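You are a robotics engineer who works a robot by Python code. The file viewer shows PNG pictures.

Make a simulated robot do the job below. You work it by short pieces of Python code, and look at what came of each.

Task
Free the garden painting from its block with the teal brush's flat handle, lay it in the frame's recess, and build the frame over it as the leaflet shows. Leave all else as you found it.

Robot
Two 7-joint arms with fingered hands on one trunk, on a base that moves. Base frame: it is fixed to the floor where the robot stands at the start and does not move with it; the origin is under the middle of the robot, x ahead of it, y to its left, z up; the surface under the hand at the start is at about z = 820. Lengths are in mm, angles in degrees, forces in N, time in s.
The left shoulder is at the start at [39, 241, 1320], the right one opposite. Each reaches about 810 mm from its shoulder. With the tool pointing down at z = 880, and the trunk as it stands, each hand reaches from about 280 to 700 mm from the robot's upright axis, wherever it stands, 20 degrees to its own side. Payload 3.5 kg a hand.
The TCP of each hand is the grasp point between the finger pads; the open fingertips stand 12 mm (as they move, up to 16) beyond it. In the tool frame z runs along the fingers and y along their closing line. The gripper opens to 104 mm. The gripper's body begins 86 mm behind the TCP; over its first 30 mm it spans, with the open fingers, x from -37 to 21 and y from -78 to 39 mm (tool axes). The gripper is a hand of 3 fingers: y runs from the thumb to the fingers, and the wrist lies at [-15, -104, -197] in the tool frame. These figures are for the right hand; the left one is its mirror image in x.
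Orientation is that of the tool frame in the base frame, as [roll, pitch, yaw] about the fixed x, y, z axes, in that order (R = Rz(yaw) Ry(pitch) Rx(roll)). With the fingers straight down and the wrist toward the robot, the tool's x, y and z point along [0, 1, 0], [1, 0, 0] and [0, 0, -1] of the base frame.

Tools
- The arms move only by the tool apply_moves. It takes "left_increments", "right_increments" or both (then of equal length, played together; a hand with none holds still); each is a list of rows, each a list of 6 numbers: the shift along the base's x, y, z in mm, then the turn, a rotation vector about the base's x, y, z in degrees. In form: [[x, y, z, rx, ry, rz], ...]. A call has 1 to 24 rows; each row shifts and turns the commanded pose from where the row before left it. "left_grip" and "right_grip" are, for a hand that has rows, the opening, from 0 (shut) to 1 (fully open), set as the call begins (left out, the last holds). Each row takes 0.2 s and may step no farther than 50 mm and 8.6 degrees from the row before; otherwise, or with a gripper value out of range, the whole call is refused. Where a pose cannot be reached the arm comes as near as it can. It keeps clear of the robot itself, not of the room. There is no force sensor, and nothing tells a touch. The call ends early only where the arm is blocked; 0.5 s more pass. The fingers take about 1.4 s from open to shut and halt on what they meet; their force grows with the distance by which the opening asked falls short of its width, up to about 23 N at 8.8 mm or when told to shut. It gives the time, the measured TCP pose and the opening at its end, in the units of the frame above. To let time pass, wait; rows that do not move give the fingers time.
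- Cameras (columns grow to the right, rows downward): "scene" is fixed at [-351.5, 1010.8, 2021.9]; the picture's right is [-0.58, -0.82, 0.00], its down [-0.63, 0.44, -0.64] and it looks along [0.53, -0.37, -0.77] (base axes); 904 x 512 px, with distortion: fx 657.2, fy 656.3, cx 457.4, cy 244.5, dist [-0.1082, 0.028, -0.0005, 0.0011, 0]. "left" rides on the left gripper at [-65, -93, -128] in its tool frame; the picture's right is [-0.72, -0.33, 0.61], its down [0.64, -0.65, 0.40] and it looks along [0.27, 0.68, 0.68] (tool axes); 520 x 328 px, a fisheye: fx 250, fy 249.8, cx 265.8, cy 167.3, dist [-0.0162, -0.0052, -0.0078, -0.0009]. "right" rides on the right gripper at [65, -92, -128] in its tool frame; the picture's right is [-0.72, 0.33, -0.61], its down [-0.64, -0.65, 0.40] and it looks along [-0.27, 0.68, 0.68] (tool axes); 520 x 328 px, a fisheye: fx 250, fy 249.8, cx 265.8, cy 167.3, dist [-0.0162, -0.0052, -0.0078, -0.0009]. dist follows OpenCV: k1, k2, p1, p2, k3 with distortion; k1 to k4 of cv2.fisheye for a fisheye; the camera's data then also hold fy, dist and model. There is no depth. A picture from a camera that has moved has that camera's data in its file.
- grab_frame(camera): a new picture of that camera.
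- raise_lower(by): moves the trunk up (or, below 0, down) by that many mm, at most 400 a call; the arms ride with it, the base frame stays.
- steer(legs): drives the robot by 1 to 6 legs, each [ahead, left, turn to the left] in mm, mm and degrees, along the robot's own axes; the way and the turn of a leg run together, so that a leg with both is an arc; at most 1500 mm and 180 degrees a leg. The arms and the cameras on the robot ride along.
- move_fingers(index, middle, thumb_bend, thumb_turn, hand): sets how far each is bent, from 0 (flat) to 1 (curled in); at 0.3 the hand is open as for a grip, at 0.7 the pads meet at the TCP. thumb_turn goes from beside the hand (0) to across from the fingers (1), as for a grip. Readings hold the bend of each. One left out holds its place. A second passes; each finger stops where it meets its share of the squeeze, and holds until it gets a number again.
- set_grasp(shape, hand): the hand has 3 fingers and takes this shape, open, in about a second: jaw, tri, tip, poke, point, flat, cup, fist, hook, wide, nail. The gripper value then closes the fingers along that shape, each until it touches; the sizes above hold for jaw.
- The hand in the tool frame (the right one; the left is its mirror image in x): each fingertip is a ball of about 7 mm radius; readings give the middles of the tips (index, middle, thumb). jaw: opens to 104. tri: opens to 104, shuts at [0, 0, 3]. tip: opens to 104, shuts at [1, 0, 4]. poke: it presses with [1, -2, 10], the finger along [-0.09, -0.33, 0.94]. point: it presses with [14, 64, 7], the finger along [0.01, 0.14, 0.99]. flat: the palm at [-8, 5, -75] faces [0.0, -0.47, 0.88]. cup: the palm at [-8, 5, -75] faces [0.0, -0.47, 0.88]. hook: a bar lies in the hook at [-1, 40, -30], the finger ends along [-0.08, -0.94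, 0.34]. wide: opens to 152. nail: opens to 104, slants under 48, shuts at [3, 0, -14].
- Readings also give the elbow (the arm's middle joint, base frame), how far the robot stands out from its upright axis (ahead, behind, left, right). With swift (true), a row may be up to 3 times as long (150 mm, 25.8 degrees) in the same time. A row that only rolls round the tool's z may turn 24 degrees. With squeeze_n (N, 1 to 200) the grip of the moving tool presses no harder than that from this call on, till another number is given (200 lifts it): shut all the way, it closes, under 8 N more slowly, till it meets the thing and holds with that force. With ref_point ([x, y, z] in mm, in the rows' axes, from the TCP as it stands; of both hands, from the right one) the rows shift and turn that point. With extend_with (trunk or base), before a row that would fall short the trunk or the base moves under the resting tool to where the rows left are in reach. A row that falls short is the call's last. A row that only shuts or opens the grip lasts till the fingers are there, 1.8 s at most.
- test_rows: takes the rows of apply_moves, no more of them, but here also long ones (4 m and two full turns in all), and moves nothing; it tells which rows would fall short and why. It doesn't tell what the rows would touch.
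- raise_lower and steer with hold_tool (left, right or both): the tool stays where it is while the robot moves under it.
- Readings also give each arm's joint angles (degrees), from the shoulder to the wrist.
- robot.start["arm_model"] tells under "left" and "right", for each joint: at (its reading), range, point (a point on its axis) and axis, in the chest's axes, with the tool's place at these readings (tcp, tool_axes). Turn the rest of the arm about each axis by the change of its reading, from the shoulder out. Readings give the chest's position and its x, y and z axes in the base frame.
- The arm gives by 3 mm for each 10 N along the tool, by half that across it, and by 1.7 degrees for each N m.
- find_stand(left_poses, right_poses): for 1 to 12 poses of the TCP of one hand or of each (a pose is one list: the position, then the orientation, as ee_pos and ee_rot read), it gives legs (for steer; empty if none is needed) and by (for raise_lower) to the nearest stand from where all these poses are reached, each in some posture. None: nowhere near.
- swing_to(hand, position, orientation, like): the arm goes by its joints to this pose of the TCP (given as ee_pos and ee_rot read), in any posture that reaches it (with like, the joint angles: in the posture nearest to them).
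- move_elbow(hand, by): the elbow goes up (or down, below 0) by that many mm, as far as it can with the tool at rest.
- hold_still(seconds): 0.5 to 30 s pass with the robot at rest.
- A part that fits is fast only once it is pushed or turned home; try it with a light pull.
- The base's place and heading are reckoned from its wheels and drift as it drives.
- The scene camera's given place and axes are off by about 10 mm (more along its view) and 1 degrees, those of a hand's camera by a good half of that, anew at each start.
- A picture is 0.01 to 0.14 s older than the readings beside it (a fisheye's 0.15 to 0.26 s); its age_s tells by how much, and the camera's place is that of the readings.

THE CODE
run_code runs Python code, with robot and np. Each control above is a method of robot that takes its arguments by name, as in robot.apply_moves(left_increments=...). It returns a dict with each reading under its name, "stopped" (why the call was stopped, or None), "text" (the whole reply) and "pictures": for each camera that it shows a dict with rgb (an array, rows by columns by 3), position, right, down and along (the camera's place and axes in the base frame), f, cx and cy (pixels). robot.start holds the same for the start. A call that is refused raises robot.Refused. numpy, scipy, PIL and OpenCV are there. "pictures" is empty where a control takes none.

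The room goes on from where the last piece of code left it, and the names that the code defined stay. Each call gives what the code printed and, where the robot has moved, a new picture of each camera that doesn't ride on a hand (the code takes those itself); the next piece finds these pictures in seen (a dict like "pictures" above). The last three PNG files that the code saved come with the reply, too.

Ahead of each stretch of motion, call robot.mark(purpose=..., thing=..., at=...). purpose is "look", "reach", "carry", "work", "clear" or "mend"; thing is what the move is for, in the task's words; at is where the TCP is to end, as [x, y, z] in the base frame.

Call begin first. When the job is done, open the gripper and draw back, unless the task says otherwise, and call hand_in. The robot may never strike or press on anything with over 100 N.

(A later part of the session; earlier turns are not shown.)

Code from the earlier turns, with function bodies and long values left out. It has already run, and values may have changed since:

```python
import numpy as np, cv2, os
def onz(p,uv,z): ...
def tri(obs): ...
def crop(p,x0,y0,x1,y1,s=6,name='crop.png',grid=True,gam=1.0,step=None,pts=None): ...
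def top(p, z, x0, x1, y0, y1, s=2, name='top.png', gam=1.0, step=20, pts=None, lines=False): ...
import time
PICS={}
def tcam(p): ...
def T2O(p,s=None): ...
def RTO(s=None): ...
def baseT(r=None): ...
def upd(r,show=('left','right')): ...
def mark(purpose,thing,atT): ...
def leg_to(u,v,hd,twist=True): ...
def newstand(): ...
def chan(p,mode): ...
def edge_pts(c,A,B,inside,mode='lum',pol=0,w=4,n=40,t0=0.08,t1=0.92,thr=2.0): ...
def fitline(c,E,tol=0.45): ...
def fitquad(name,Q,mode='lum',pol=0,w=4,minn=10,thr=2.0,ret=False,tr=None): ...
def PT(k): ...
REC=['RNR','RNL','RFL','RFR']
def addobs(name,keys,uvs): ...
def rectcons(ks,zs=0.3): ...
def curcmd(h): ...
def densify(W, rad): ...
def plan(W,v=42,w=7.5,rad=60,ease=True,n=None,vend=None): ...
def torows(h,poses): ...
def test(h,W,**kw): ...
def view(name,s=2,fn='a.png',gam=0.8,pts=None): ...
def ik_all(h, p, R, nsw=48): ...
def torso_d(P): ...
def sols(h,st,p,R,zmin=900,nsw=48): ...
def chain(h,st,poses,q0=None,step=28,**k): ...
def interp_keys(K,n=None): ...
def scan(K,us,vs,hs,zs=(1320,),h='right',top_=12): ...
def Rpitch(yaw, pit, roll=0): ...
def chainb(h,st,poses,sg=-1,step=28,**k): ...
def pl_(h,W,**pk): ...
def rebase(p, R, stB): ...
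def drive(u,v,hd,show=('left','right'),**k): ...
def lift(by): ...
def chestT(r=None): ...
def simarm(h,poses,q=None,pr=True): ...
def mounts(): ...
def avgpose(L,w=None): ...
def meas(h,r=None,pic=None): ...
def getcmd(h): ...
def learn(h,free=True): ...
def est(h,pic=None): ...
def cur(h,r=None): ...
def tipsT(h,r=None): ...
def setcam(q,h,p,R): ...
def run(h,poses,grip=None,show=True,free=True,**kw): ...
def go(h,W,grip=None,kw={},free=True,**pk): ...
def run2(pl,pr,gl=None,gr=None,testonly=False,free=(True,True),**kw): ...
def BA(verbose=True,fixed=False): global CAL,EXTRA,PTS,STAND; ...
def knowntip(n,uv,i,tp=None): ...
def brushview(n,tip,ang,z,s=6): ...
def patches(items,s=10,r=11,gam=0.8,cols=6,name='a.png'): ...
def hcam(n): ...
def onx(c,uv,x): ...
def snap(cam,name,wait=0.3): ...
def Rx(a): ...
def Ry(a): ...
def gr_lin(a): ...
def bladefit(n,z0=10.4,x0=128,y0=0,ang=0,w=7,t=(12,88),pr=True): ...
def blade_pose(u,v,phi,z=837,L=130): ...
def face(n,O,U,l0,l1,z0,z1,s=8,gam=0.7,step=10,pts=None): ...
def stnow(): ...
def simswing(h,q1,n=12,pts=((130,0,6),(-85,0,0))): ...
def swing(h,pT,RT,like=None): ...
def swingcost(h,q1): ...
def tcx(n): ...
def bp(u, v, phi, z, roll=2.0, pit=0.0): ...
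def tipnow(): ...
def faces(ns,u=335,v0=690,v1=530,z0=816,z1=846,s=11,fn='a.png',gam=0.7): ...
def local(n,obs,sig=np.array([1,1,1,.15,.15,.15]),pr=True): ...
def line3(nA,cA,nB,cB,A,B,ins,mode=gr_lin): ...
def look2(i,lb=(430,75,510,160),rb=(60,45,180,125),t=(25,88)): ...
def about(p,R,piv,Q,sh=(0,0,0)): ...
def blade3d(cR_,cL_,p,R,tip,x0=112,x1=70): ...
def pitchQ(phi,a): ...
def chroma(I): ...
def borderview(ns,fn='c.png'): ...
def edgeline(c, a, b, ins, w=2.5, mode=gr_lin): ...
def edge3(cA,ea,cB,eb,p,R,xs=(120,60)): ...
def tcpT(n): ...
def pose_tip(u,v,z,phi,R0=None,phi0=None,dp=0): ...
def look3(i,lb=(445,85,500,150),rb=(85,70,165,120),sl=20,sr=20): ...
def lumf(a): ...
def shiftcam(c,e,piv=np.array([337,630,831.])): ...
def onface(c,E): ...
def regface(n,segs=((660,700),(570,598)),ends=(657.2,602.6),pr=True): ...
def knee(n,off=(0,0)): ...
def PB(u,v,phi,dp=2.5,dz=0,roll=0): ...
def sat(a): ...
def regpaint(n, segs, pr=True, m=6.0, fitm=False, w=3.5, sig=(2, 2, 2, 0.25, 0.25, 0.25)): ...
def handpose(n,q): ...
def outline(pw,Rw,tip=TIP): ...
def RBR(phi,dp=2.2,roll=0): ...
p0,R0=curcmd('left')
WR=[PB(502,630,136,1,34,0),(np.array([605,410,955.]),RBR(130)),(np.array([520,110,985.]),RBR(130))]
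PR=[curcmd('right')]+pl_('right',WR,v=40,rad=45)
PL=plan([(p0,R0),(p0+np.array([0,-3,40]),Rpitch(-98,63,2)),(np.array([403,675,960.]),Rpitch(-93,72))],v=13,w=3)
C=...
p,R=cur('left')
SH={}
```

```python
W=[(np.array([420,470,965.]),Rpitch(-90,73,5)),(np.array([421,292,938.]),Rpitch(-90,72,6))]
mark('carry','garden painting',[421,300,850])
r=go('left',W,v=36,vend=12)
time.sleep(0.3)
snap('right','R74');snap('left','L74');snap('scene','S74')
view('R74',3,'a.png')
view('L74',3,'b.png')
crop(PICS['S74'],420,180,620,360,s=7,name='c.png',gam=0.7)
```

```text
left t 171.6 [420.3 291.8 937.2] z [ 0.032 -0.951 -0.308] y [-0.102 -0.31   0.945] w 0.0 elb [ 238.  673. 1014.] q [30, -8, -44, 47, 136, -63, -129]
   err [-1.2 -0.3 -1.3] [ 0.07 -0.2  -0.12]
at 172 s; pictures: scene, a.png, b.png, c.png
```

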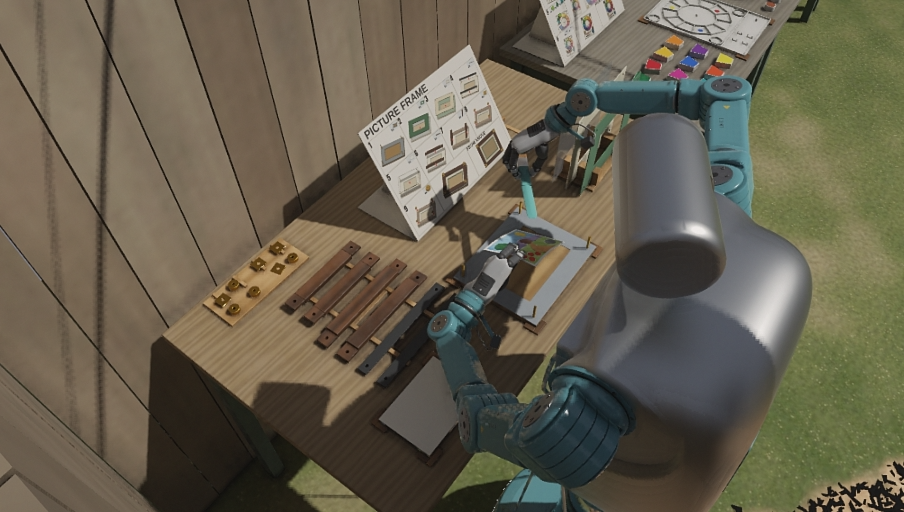

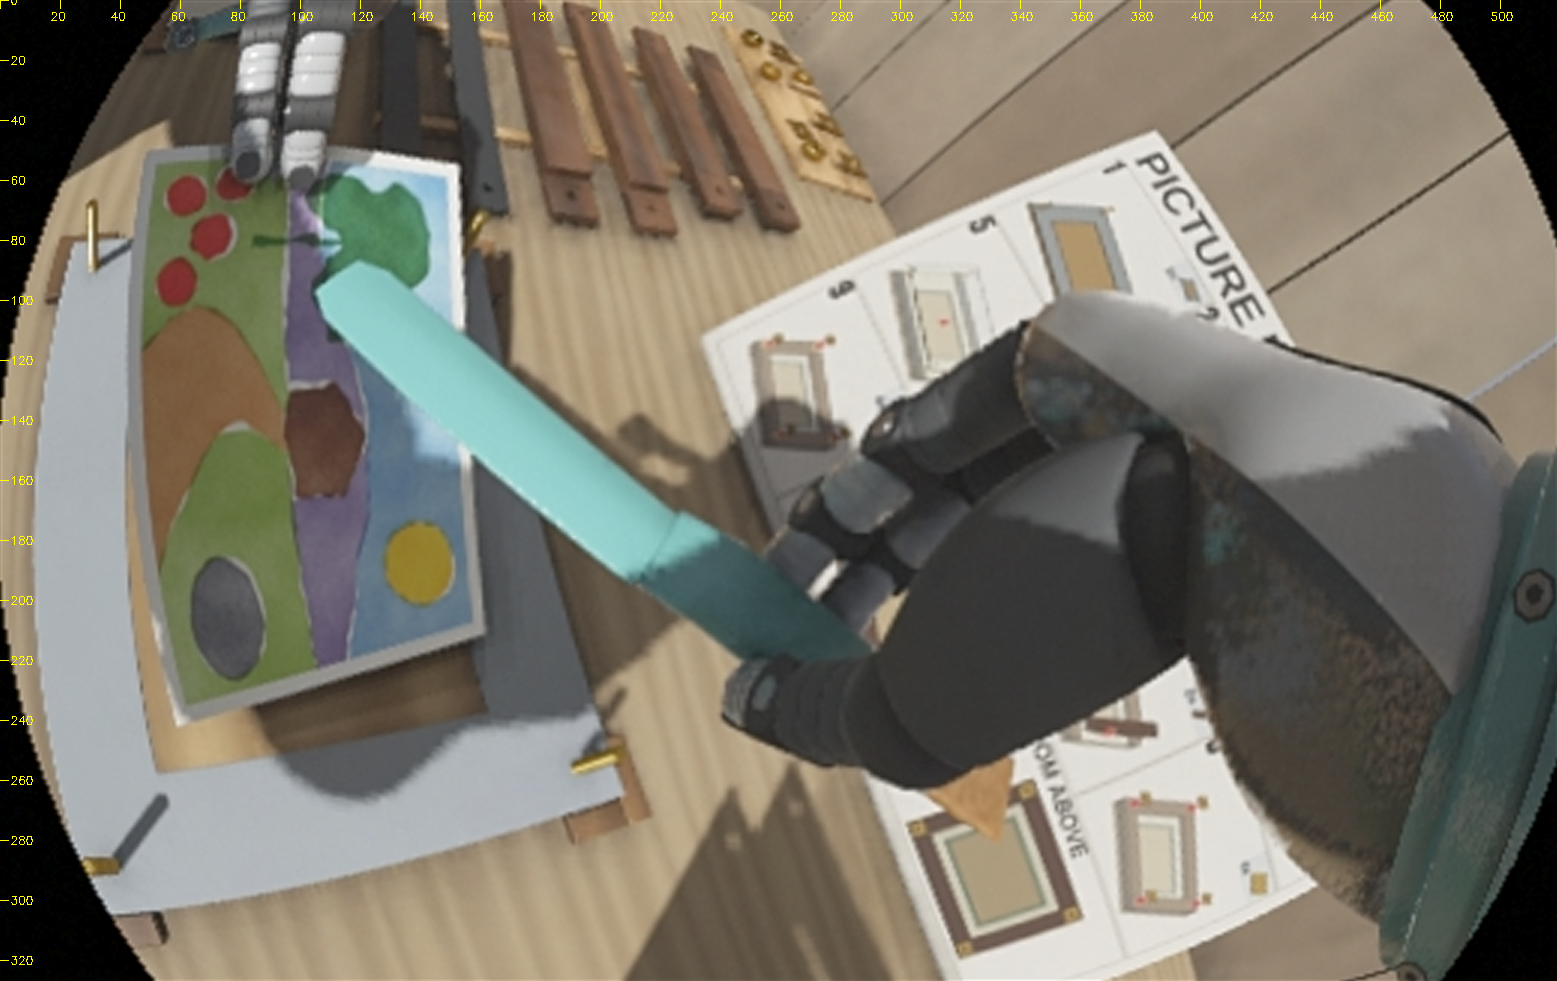

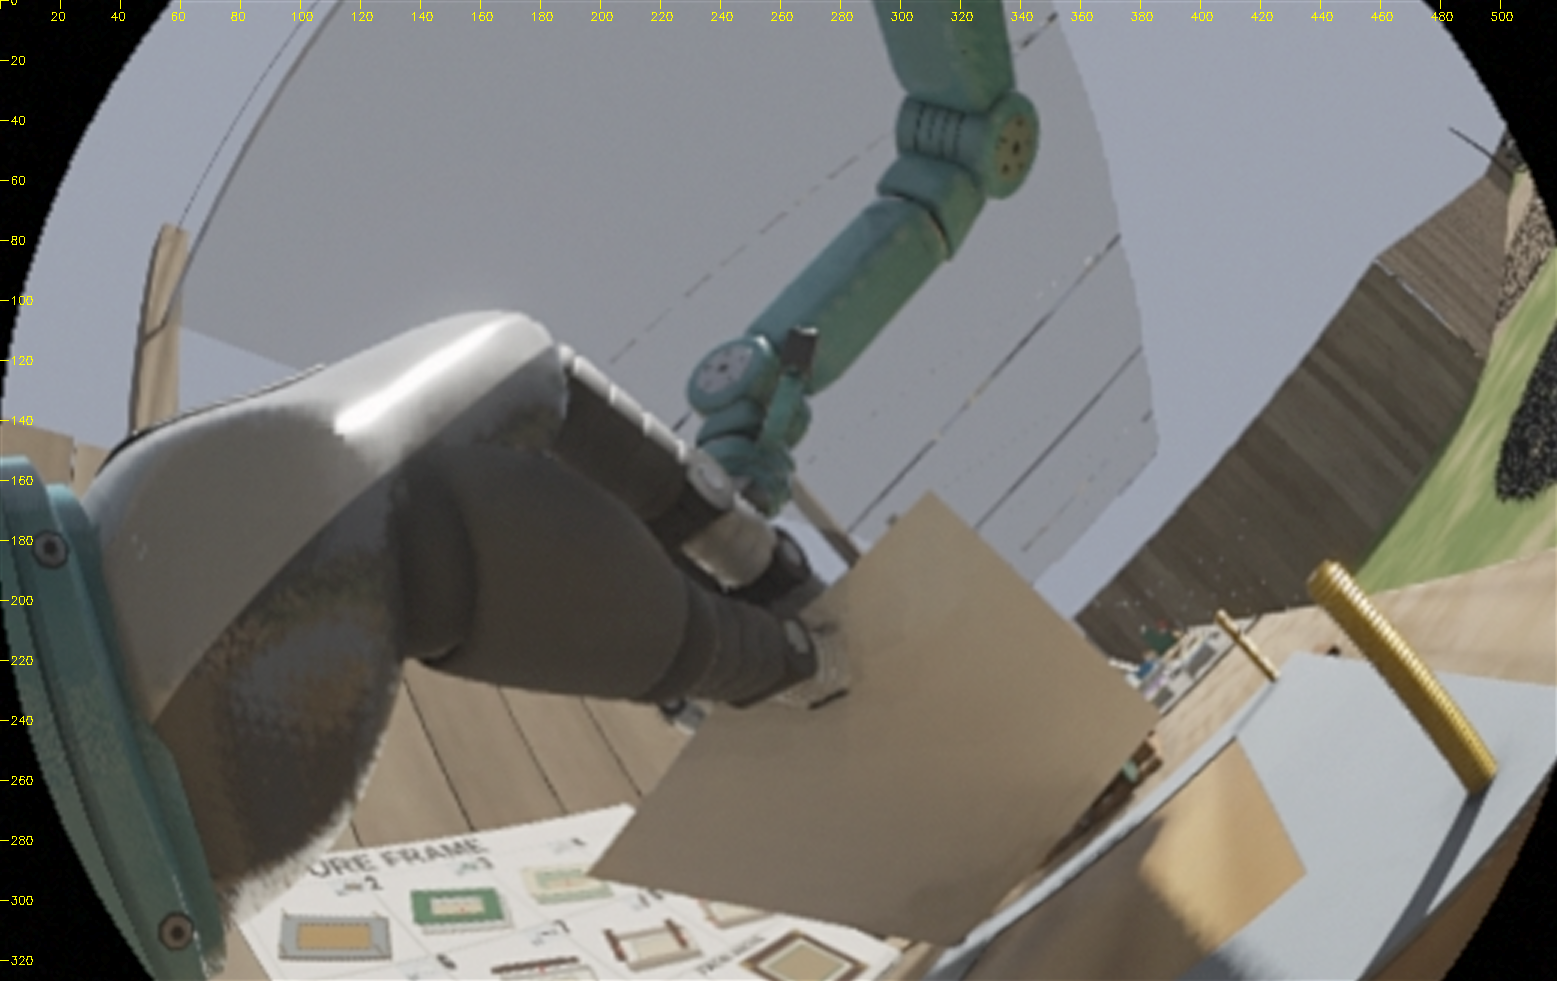

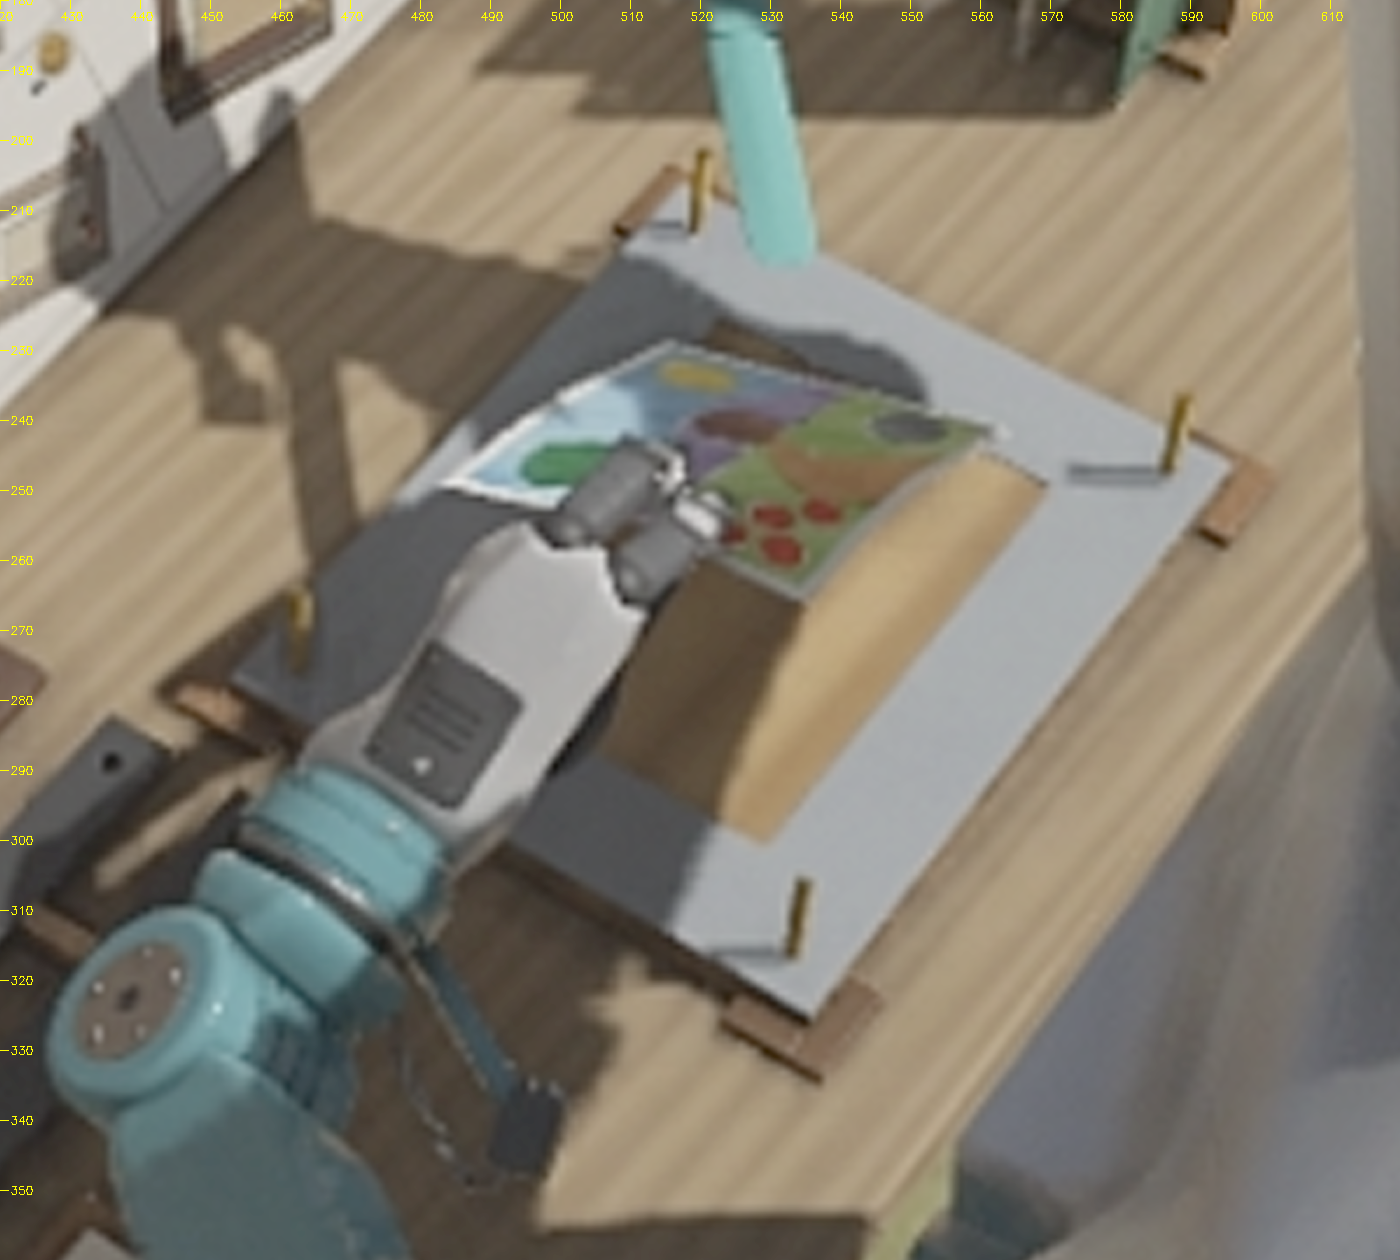

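```python
for k in ['ONR','ONL','OFL','OFR','pFRb','pFRt','pFLb','pFLt','pNLb']: print(k,PT(k).round(1))
```

```text
ONR [327.   83.9 832.4]
ONL [327.2 355.  830.9]
OFL [548.1 354.7 832.5]
OFR [546.3  82.9 832.5]
pFRb [531.5 100.1 832.8]
pFRt [531.6  99.6 871. ]
pFLb [531.9 338.4 832.9]
pFLt [532.  337.9 870.7]
pNLb [343.3 339.3 832.7]
at 172 s; pictures: none, as the robot has not moved
```

```python
RQ=[PT(k) for k in REC]
SG=np.array([3,3,3,.5,.5,.5])
cR=local('R74',[('RNR',(52,257.3)),('RFR',(162.3,237.7)),('pNLb',(31.3,89.3)),('pFRb',(191.5,256.5)),('pFRt',(205.5,253.3)),('OFR',(208,266))],SG)
cL=local('L74',[('RNR',(411.7,245)),('RNL',(435.3,291)),('pNLb',(493.5,261))],SG)
patches([('R74',k,uv) for k,uv in [('RNR',(52,257.3)),('RFR',(162.3,237.7)),('pNLb',(31.3,89.3)),('pFRb',(191.5,256.5)),('pFRt',(205.5,253.3)),('OFR',(208,266))]]+[('L74',k,uv) for k,uv in [('RNR',(411.7,245)),('RNL',(435.3,291)),('pNLb',(493.5,261))]],s=12)
C={'FL':((48.7,50.3),(310,163.7),(535,266)),'BL':((153,54.7),(196,291.3),(483,249)),'FR':((59,241.7),(387,239.3),(565,241.5)),'BR':((161.7,211),(319,315.3),(516,228.3))}
p,R=cur('left')
for k,(a,b,c) in C.items():
    X,e=tri([(cR,a),(cL,b),(tcam('S74'),c)]); X2,e2=tri([(cR,a),(cL,b)]); print(k,X.round(1),np.round(e,1).tolist(),X2.round(1),'tool',((X2-p)@R).round(1))
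```

```text
R74 extra [ 4.85  0.05  3.8  -0.45  0.47  0.42] res 1.24
L74 extra [-5.01 -0.97 -2.43  0.6   0.15 -0.17] res 0.08
FL [377.6 294.6 938.6] [[0.3, -1.5], [2.5, 1.1], [-0.2, -0.3]] [379.  287.1 943.1] tool [-40.4  11.3   1.4]
BL [498.2 311.6 925.1] [[-0.1, -0.8], [2.1, 0.2], [-0.5, -0.2]] [498.9 311.8 925.2] tool [ 76.9 -25.6 -12.8]
FR [387.1 138.3 861. ] [[-0.0, 0.6], [1.4, -1.3], [-1.0, -0.3]] [388.3 138.9 861.2] tool [-39.7 -21.2 167.8]
BR [508.  156.8 842.2] [[-0.0, 0.4], [1.0, -1.2], [-0.9, 0.1]] [509.  157.7 841.6] tool [ 78.2 -57.9 159.8]
at 172 s; pictures: a.png
```

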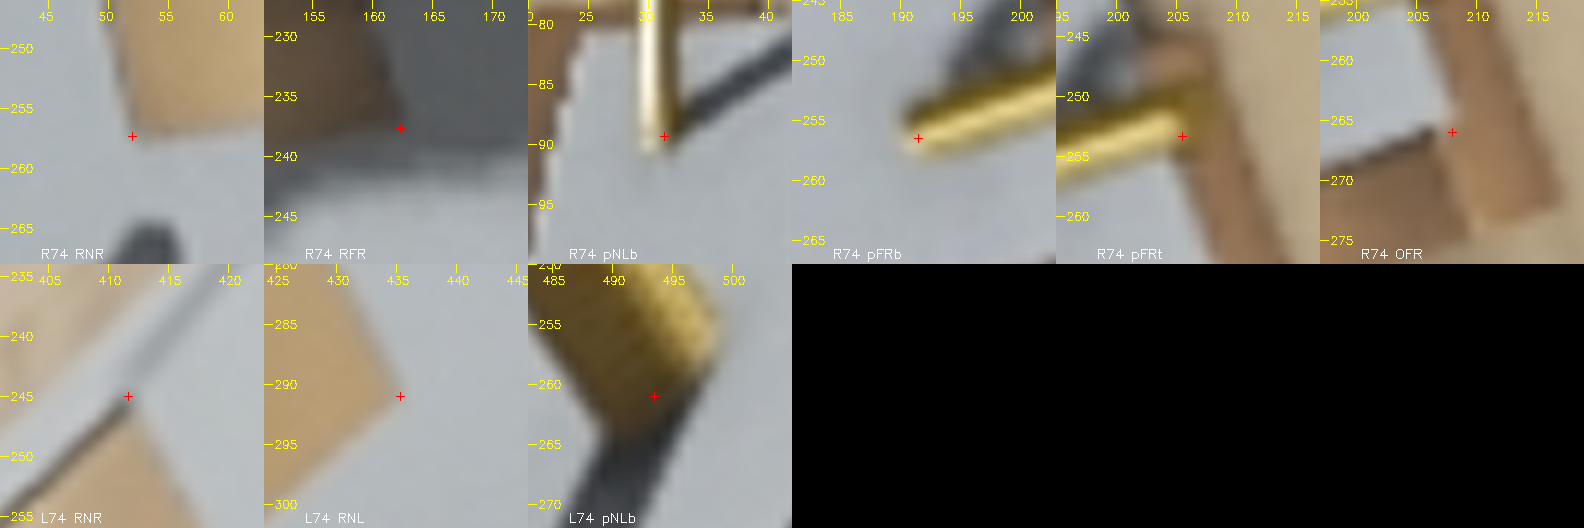

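```python
W=[(np.array([418.5,294,925.]),Rpitch(-91.5,71,1)),(np.array([418.5,299,866.]),Rpitch(-91,58,0))]
mark('carry','garden painting',[418.5,300,850])
r=go('left',W,v=16,w=3.5,rad=15)
snap('right','R75');snap('left','L75');snap('scene','S75')
cR=local('R75',[('RNR',(52,257.3)),('pNLb',(31.3,89.3)),('pFRb',(191.5,256.5)),('pFRt',(205.5,253.3)),('OFR',(208,266))],SG)
crop(PICS['R75'],10,50,230,310,s=5,name='a.png',gam=0.7)
view('L75',3,'b.png')
crop(PICS['S75'],420,180,620,360,s=7,name='c.png',gam=0.7)
```

```text
left t 173.5 [418.1 298.7 866.1] z [-0.018 -0.849 -0.528] y [-0.008 -0.528  0.85 ] w 0.0 elb [ 266.  690. 1027.] q [37, -4, -66, 42, 152, -52, -129]
   err [-0.7 -0.4  0.1] [-0.24  0.26 -0.2 ]
R75 extra [ 4.85  0.02  3.67 -0.49  0.4   0.44] res 1.07
at 173 s; pictures: scene, a.png, b.png, c.png
```

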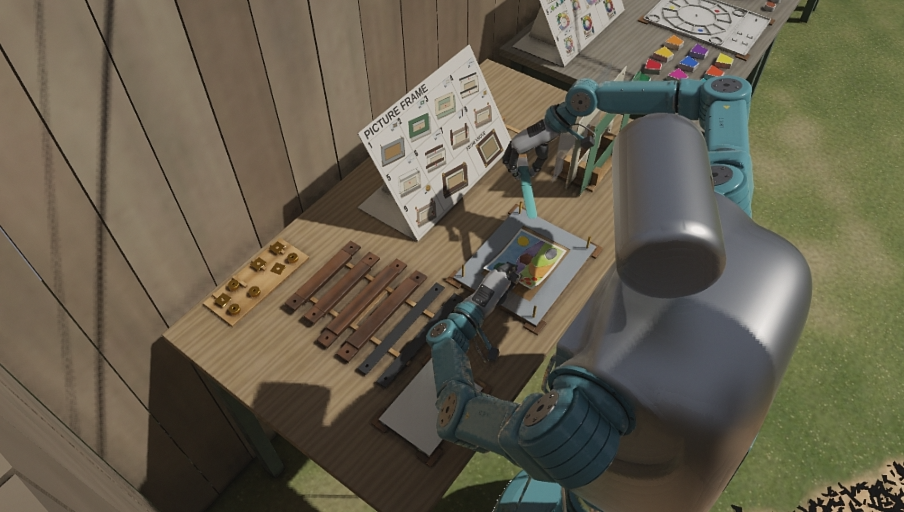

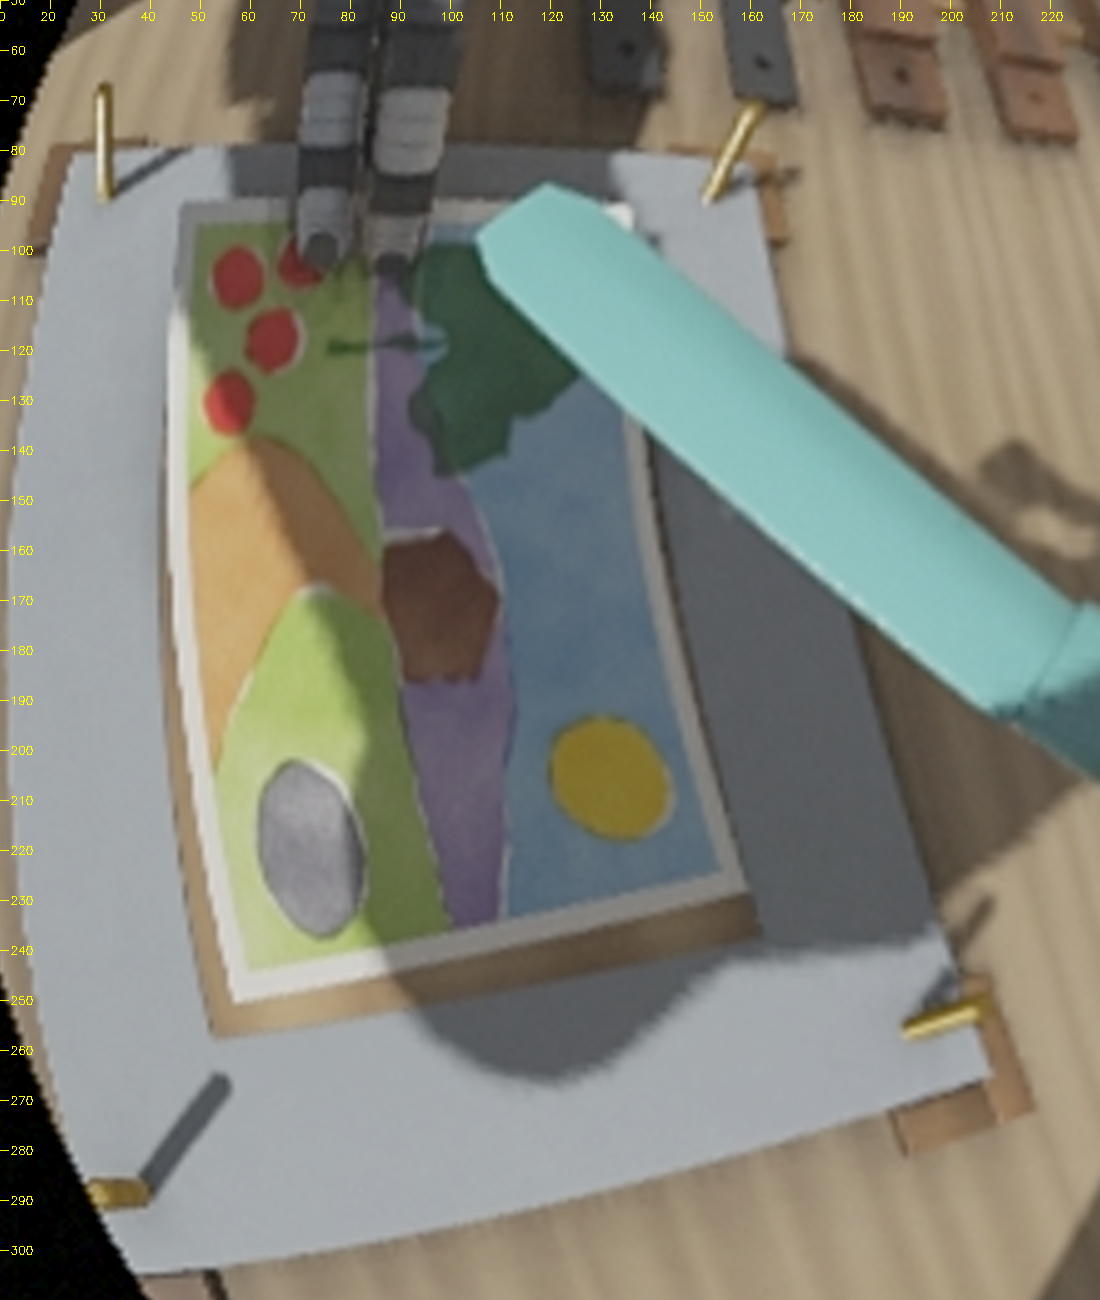

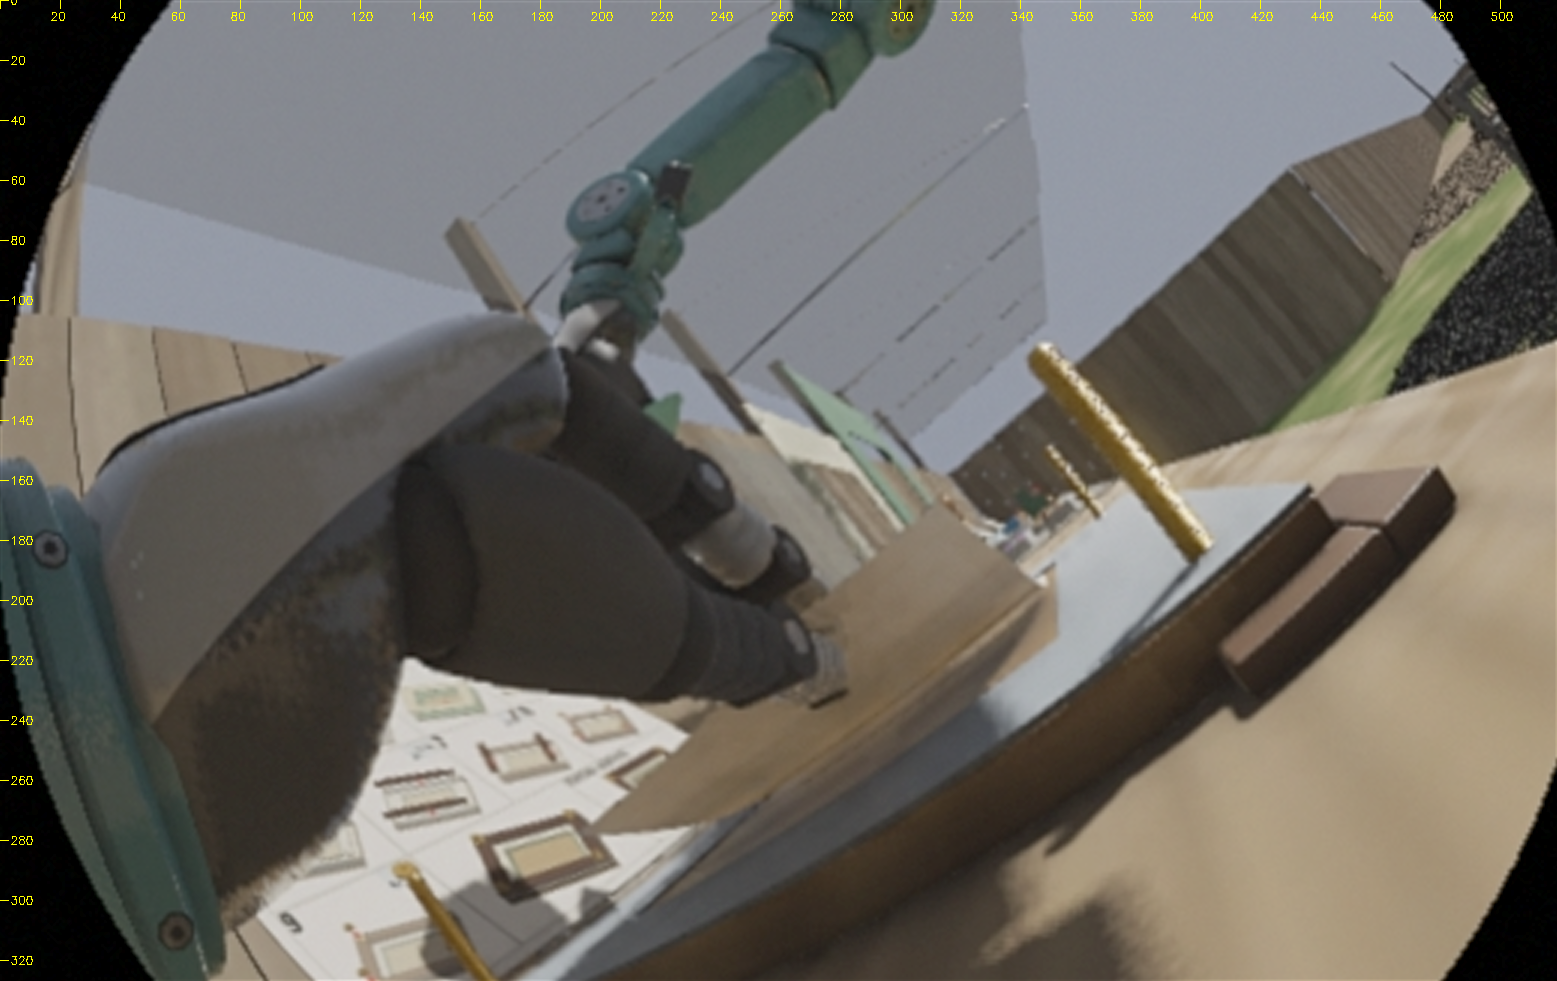

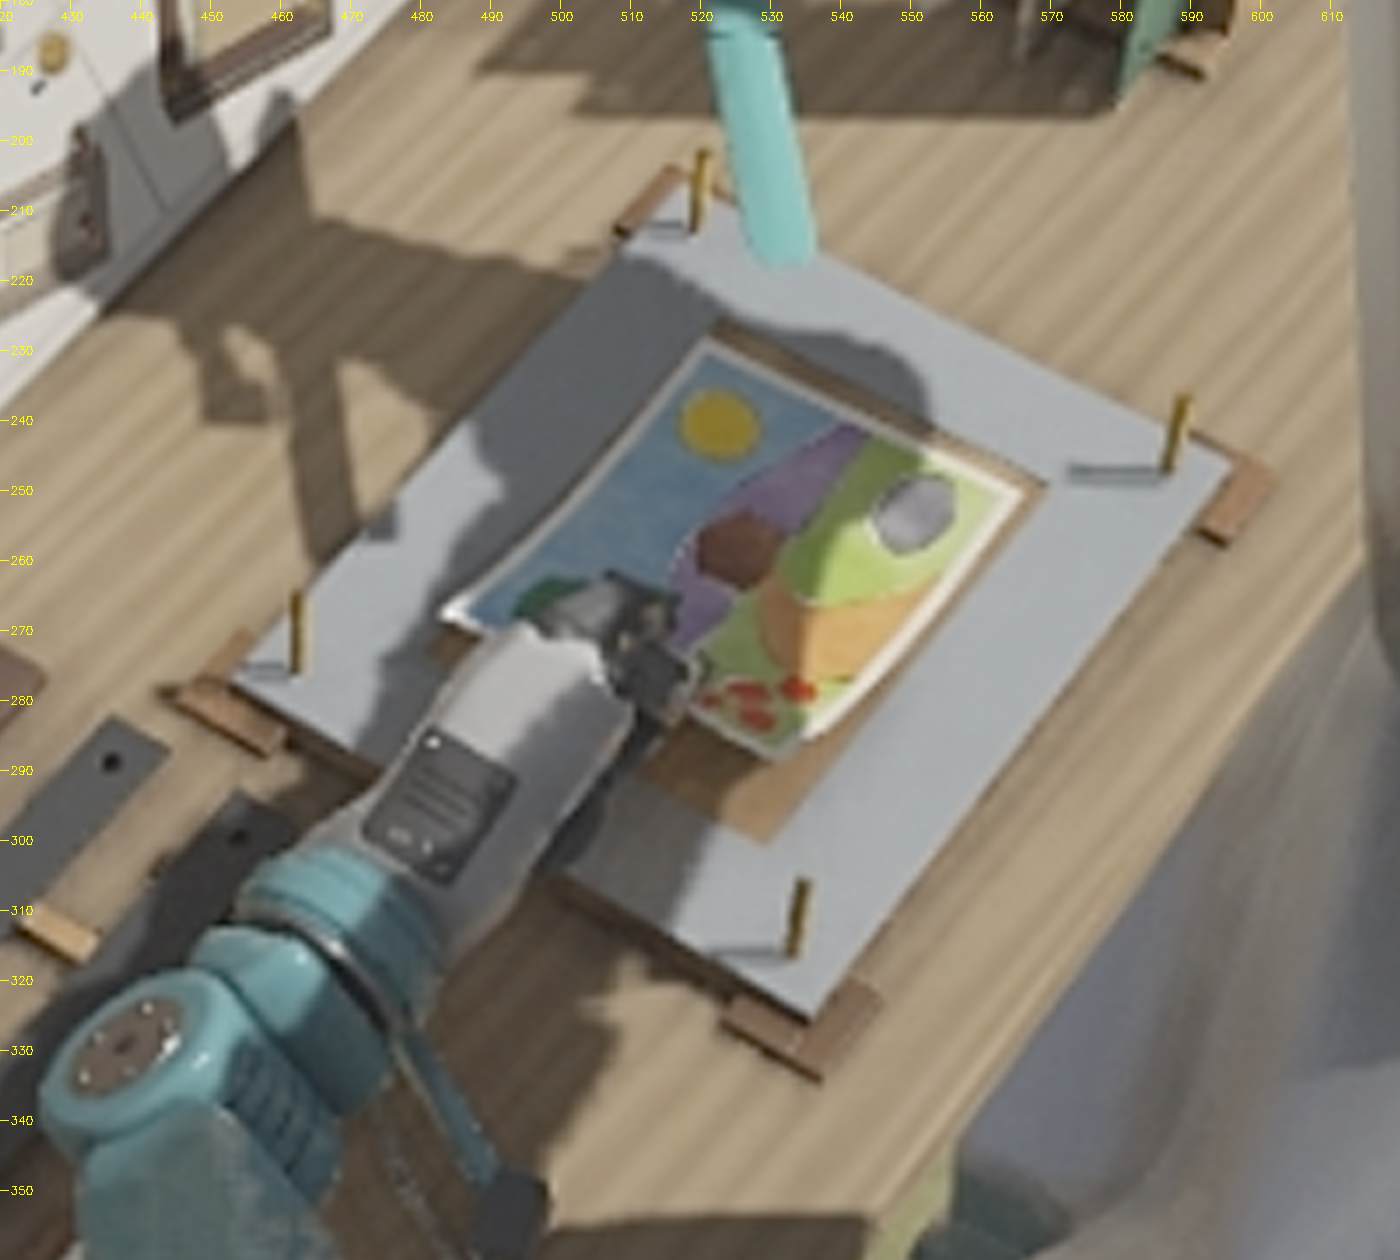

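```python
cL=local('L75',[('RNL',(352.5,212)),('pNLb',(400,184)),('ONL',(435.7,161.5))],SG)
C={'FL':((46.3,90.7),(313,168),(531,289)),'BL':((136.8,91),(196.5,276),(483,267.3))}
p,R=cur('left')
for k,(a,b,c) in C.items():
    X,e=tri([(cR,a),(cL,b),(tcam('S75'),c)]); X2,e2=tri([(cR,a),(tcam('S75'),c)]); print(k,X.round(1),np.round(e,1).tolist(),X2.round(1))
top(cR,832,350,520,110,330,s=6,name='a.png',gam=0.7,step=10,pts=[PT(k) for k in REC])
print(onz(cR,(57,250.5),832),onz(cR,(159.7,228.7),832),onz(cR,(52,257.3),832.7),onz(cR,(162.3,237.7),832.7))
```

```text
L75 extra [-2.21  2.32 -3.71 -0.72  0.32 -0.64] res 1.68
FL [374.6 303.7 868.6] [[-0.1, -0.1], [0.3, 0.2], [-0.0, -0.1]] [374.6 303.7 868.3]
BL [496.1 309.7 861.3] [[-1.1, 0.4], [-1.2, 0.8], [-0.0, -0.5]] [496.7 310.3 861. ]
[[379.88025313 135.46927477 832.        ]] [[503.78896919 139.89980871 832.        ]] [[372.15116931 129.29066934 832.7       ]] [[503.55674697 129.17969369 832.7       ]]
at 173 s; pictures: a.png
```

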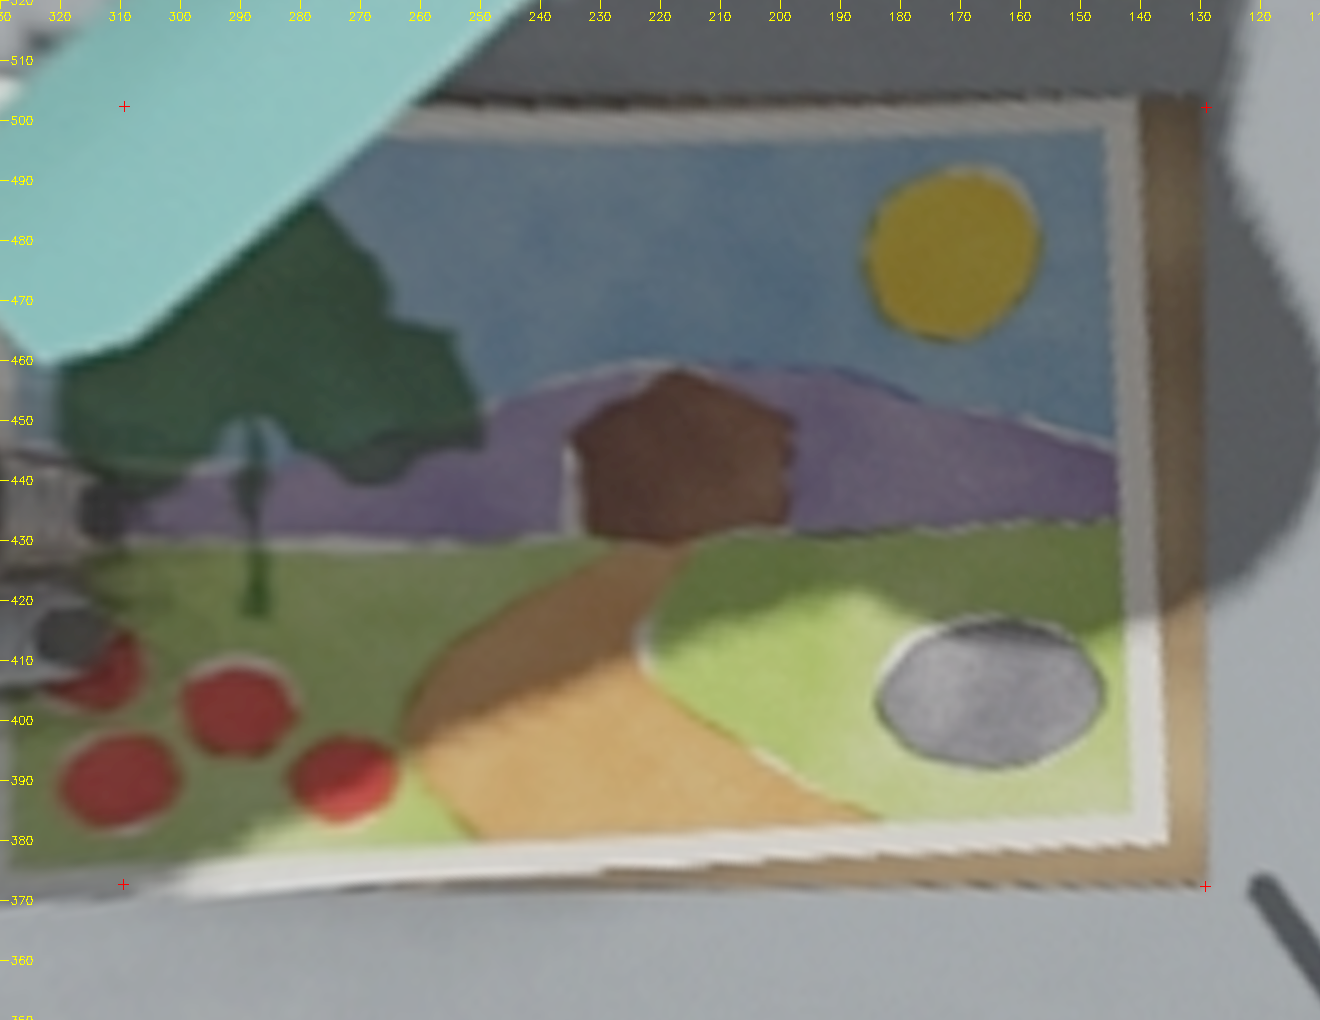

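```python
W=[(np.array([420,296.5,862.]),Rpitch(-93.2,56.5,0.5)),(np.array([420,295.5,852.5]),Rpitch(-93.3,53,1))]
mark('carry','garden painting',W[-1][0])
r=go('left',W,v=5,w=1.6,rad=5)
snap('right','R76');snap('left','L76');snap('scene','S76')
cR=local('R76',[('RNR',(52,257.3)),('pNLb',(31.3,89.3)),('pFRb',(191.5,256.5)),('pFRt',(205.5,253.3)),('OFR',(208,266))],SG)
top(cR,832,350,520,110,330,s=6,name='a.png',gam=0.7,step=10,pts=[PT(k) for k in REC])
crop(PICS['L76'],150,100,450,328,s=5,name='b.png',gam=0.7)
crop(PICS['S76'],420,180,620,360,s=7,name='c.png',gam=0.7)
print(tipsT('left'),r['left_bend'])
```

```text
left t 174.8 [419.9 295.6 852.3] z [-0.037 -0.799 -0.6  ] y [-0.049 -0.598  0.8  ] w 0.0 elb [ 276.  678. 1038.] q [40, -6, -69, 38, 149, -52, -127]
   err [-0.2  0.1 -0.4] [-0.23  0.08 -0.14]
R76 extra [ 4.82  0.03  3.74 -0.5   0.4   0.44] res 1.07
[[413.26351975 289.2312998  854.25345591]
 [430.53144103 289.06916694 851.56038931]
 [419.31341286 295.50083426 844.18410981]] [0.68, 0.7, 0.32, 1.0]
at 175 s; pictures: scene, a.png, b.png, c.png
```

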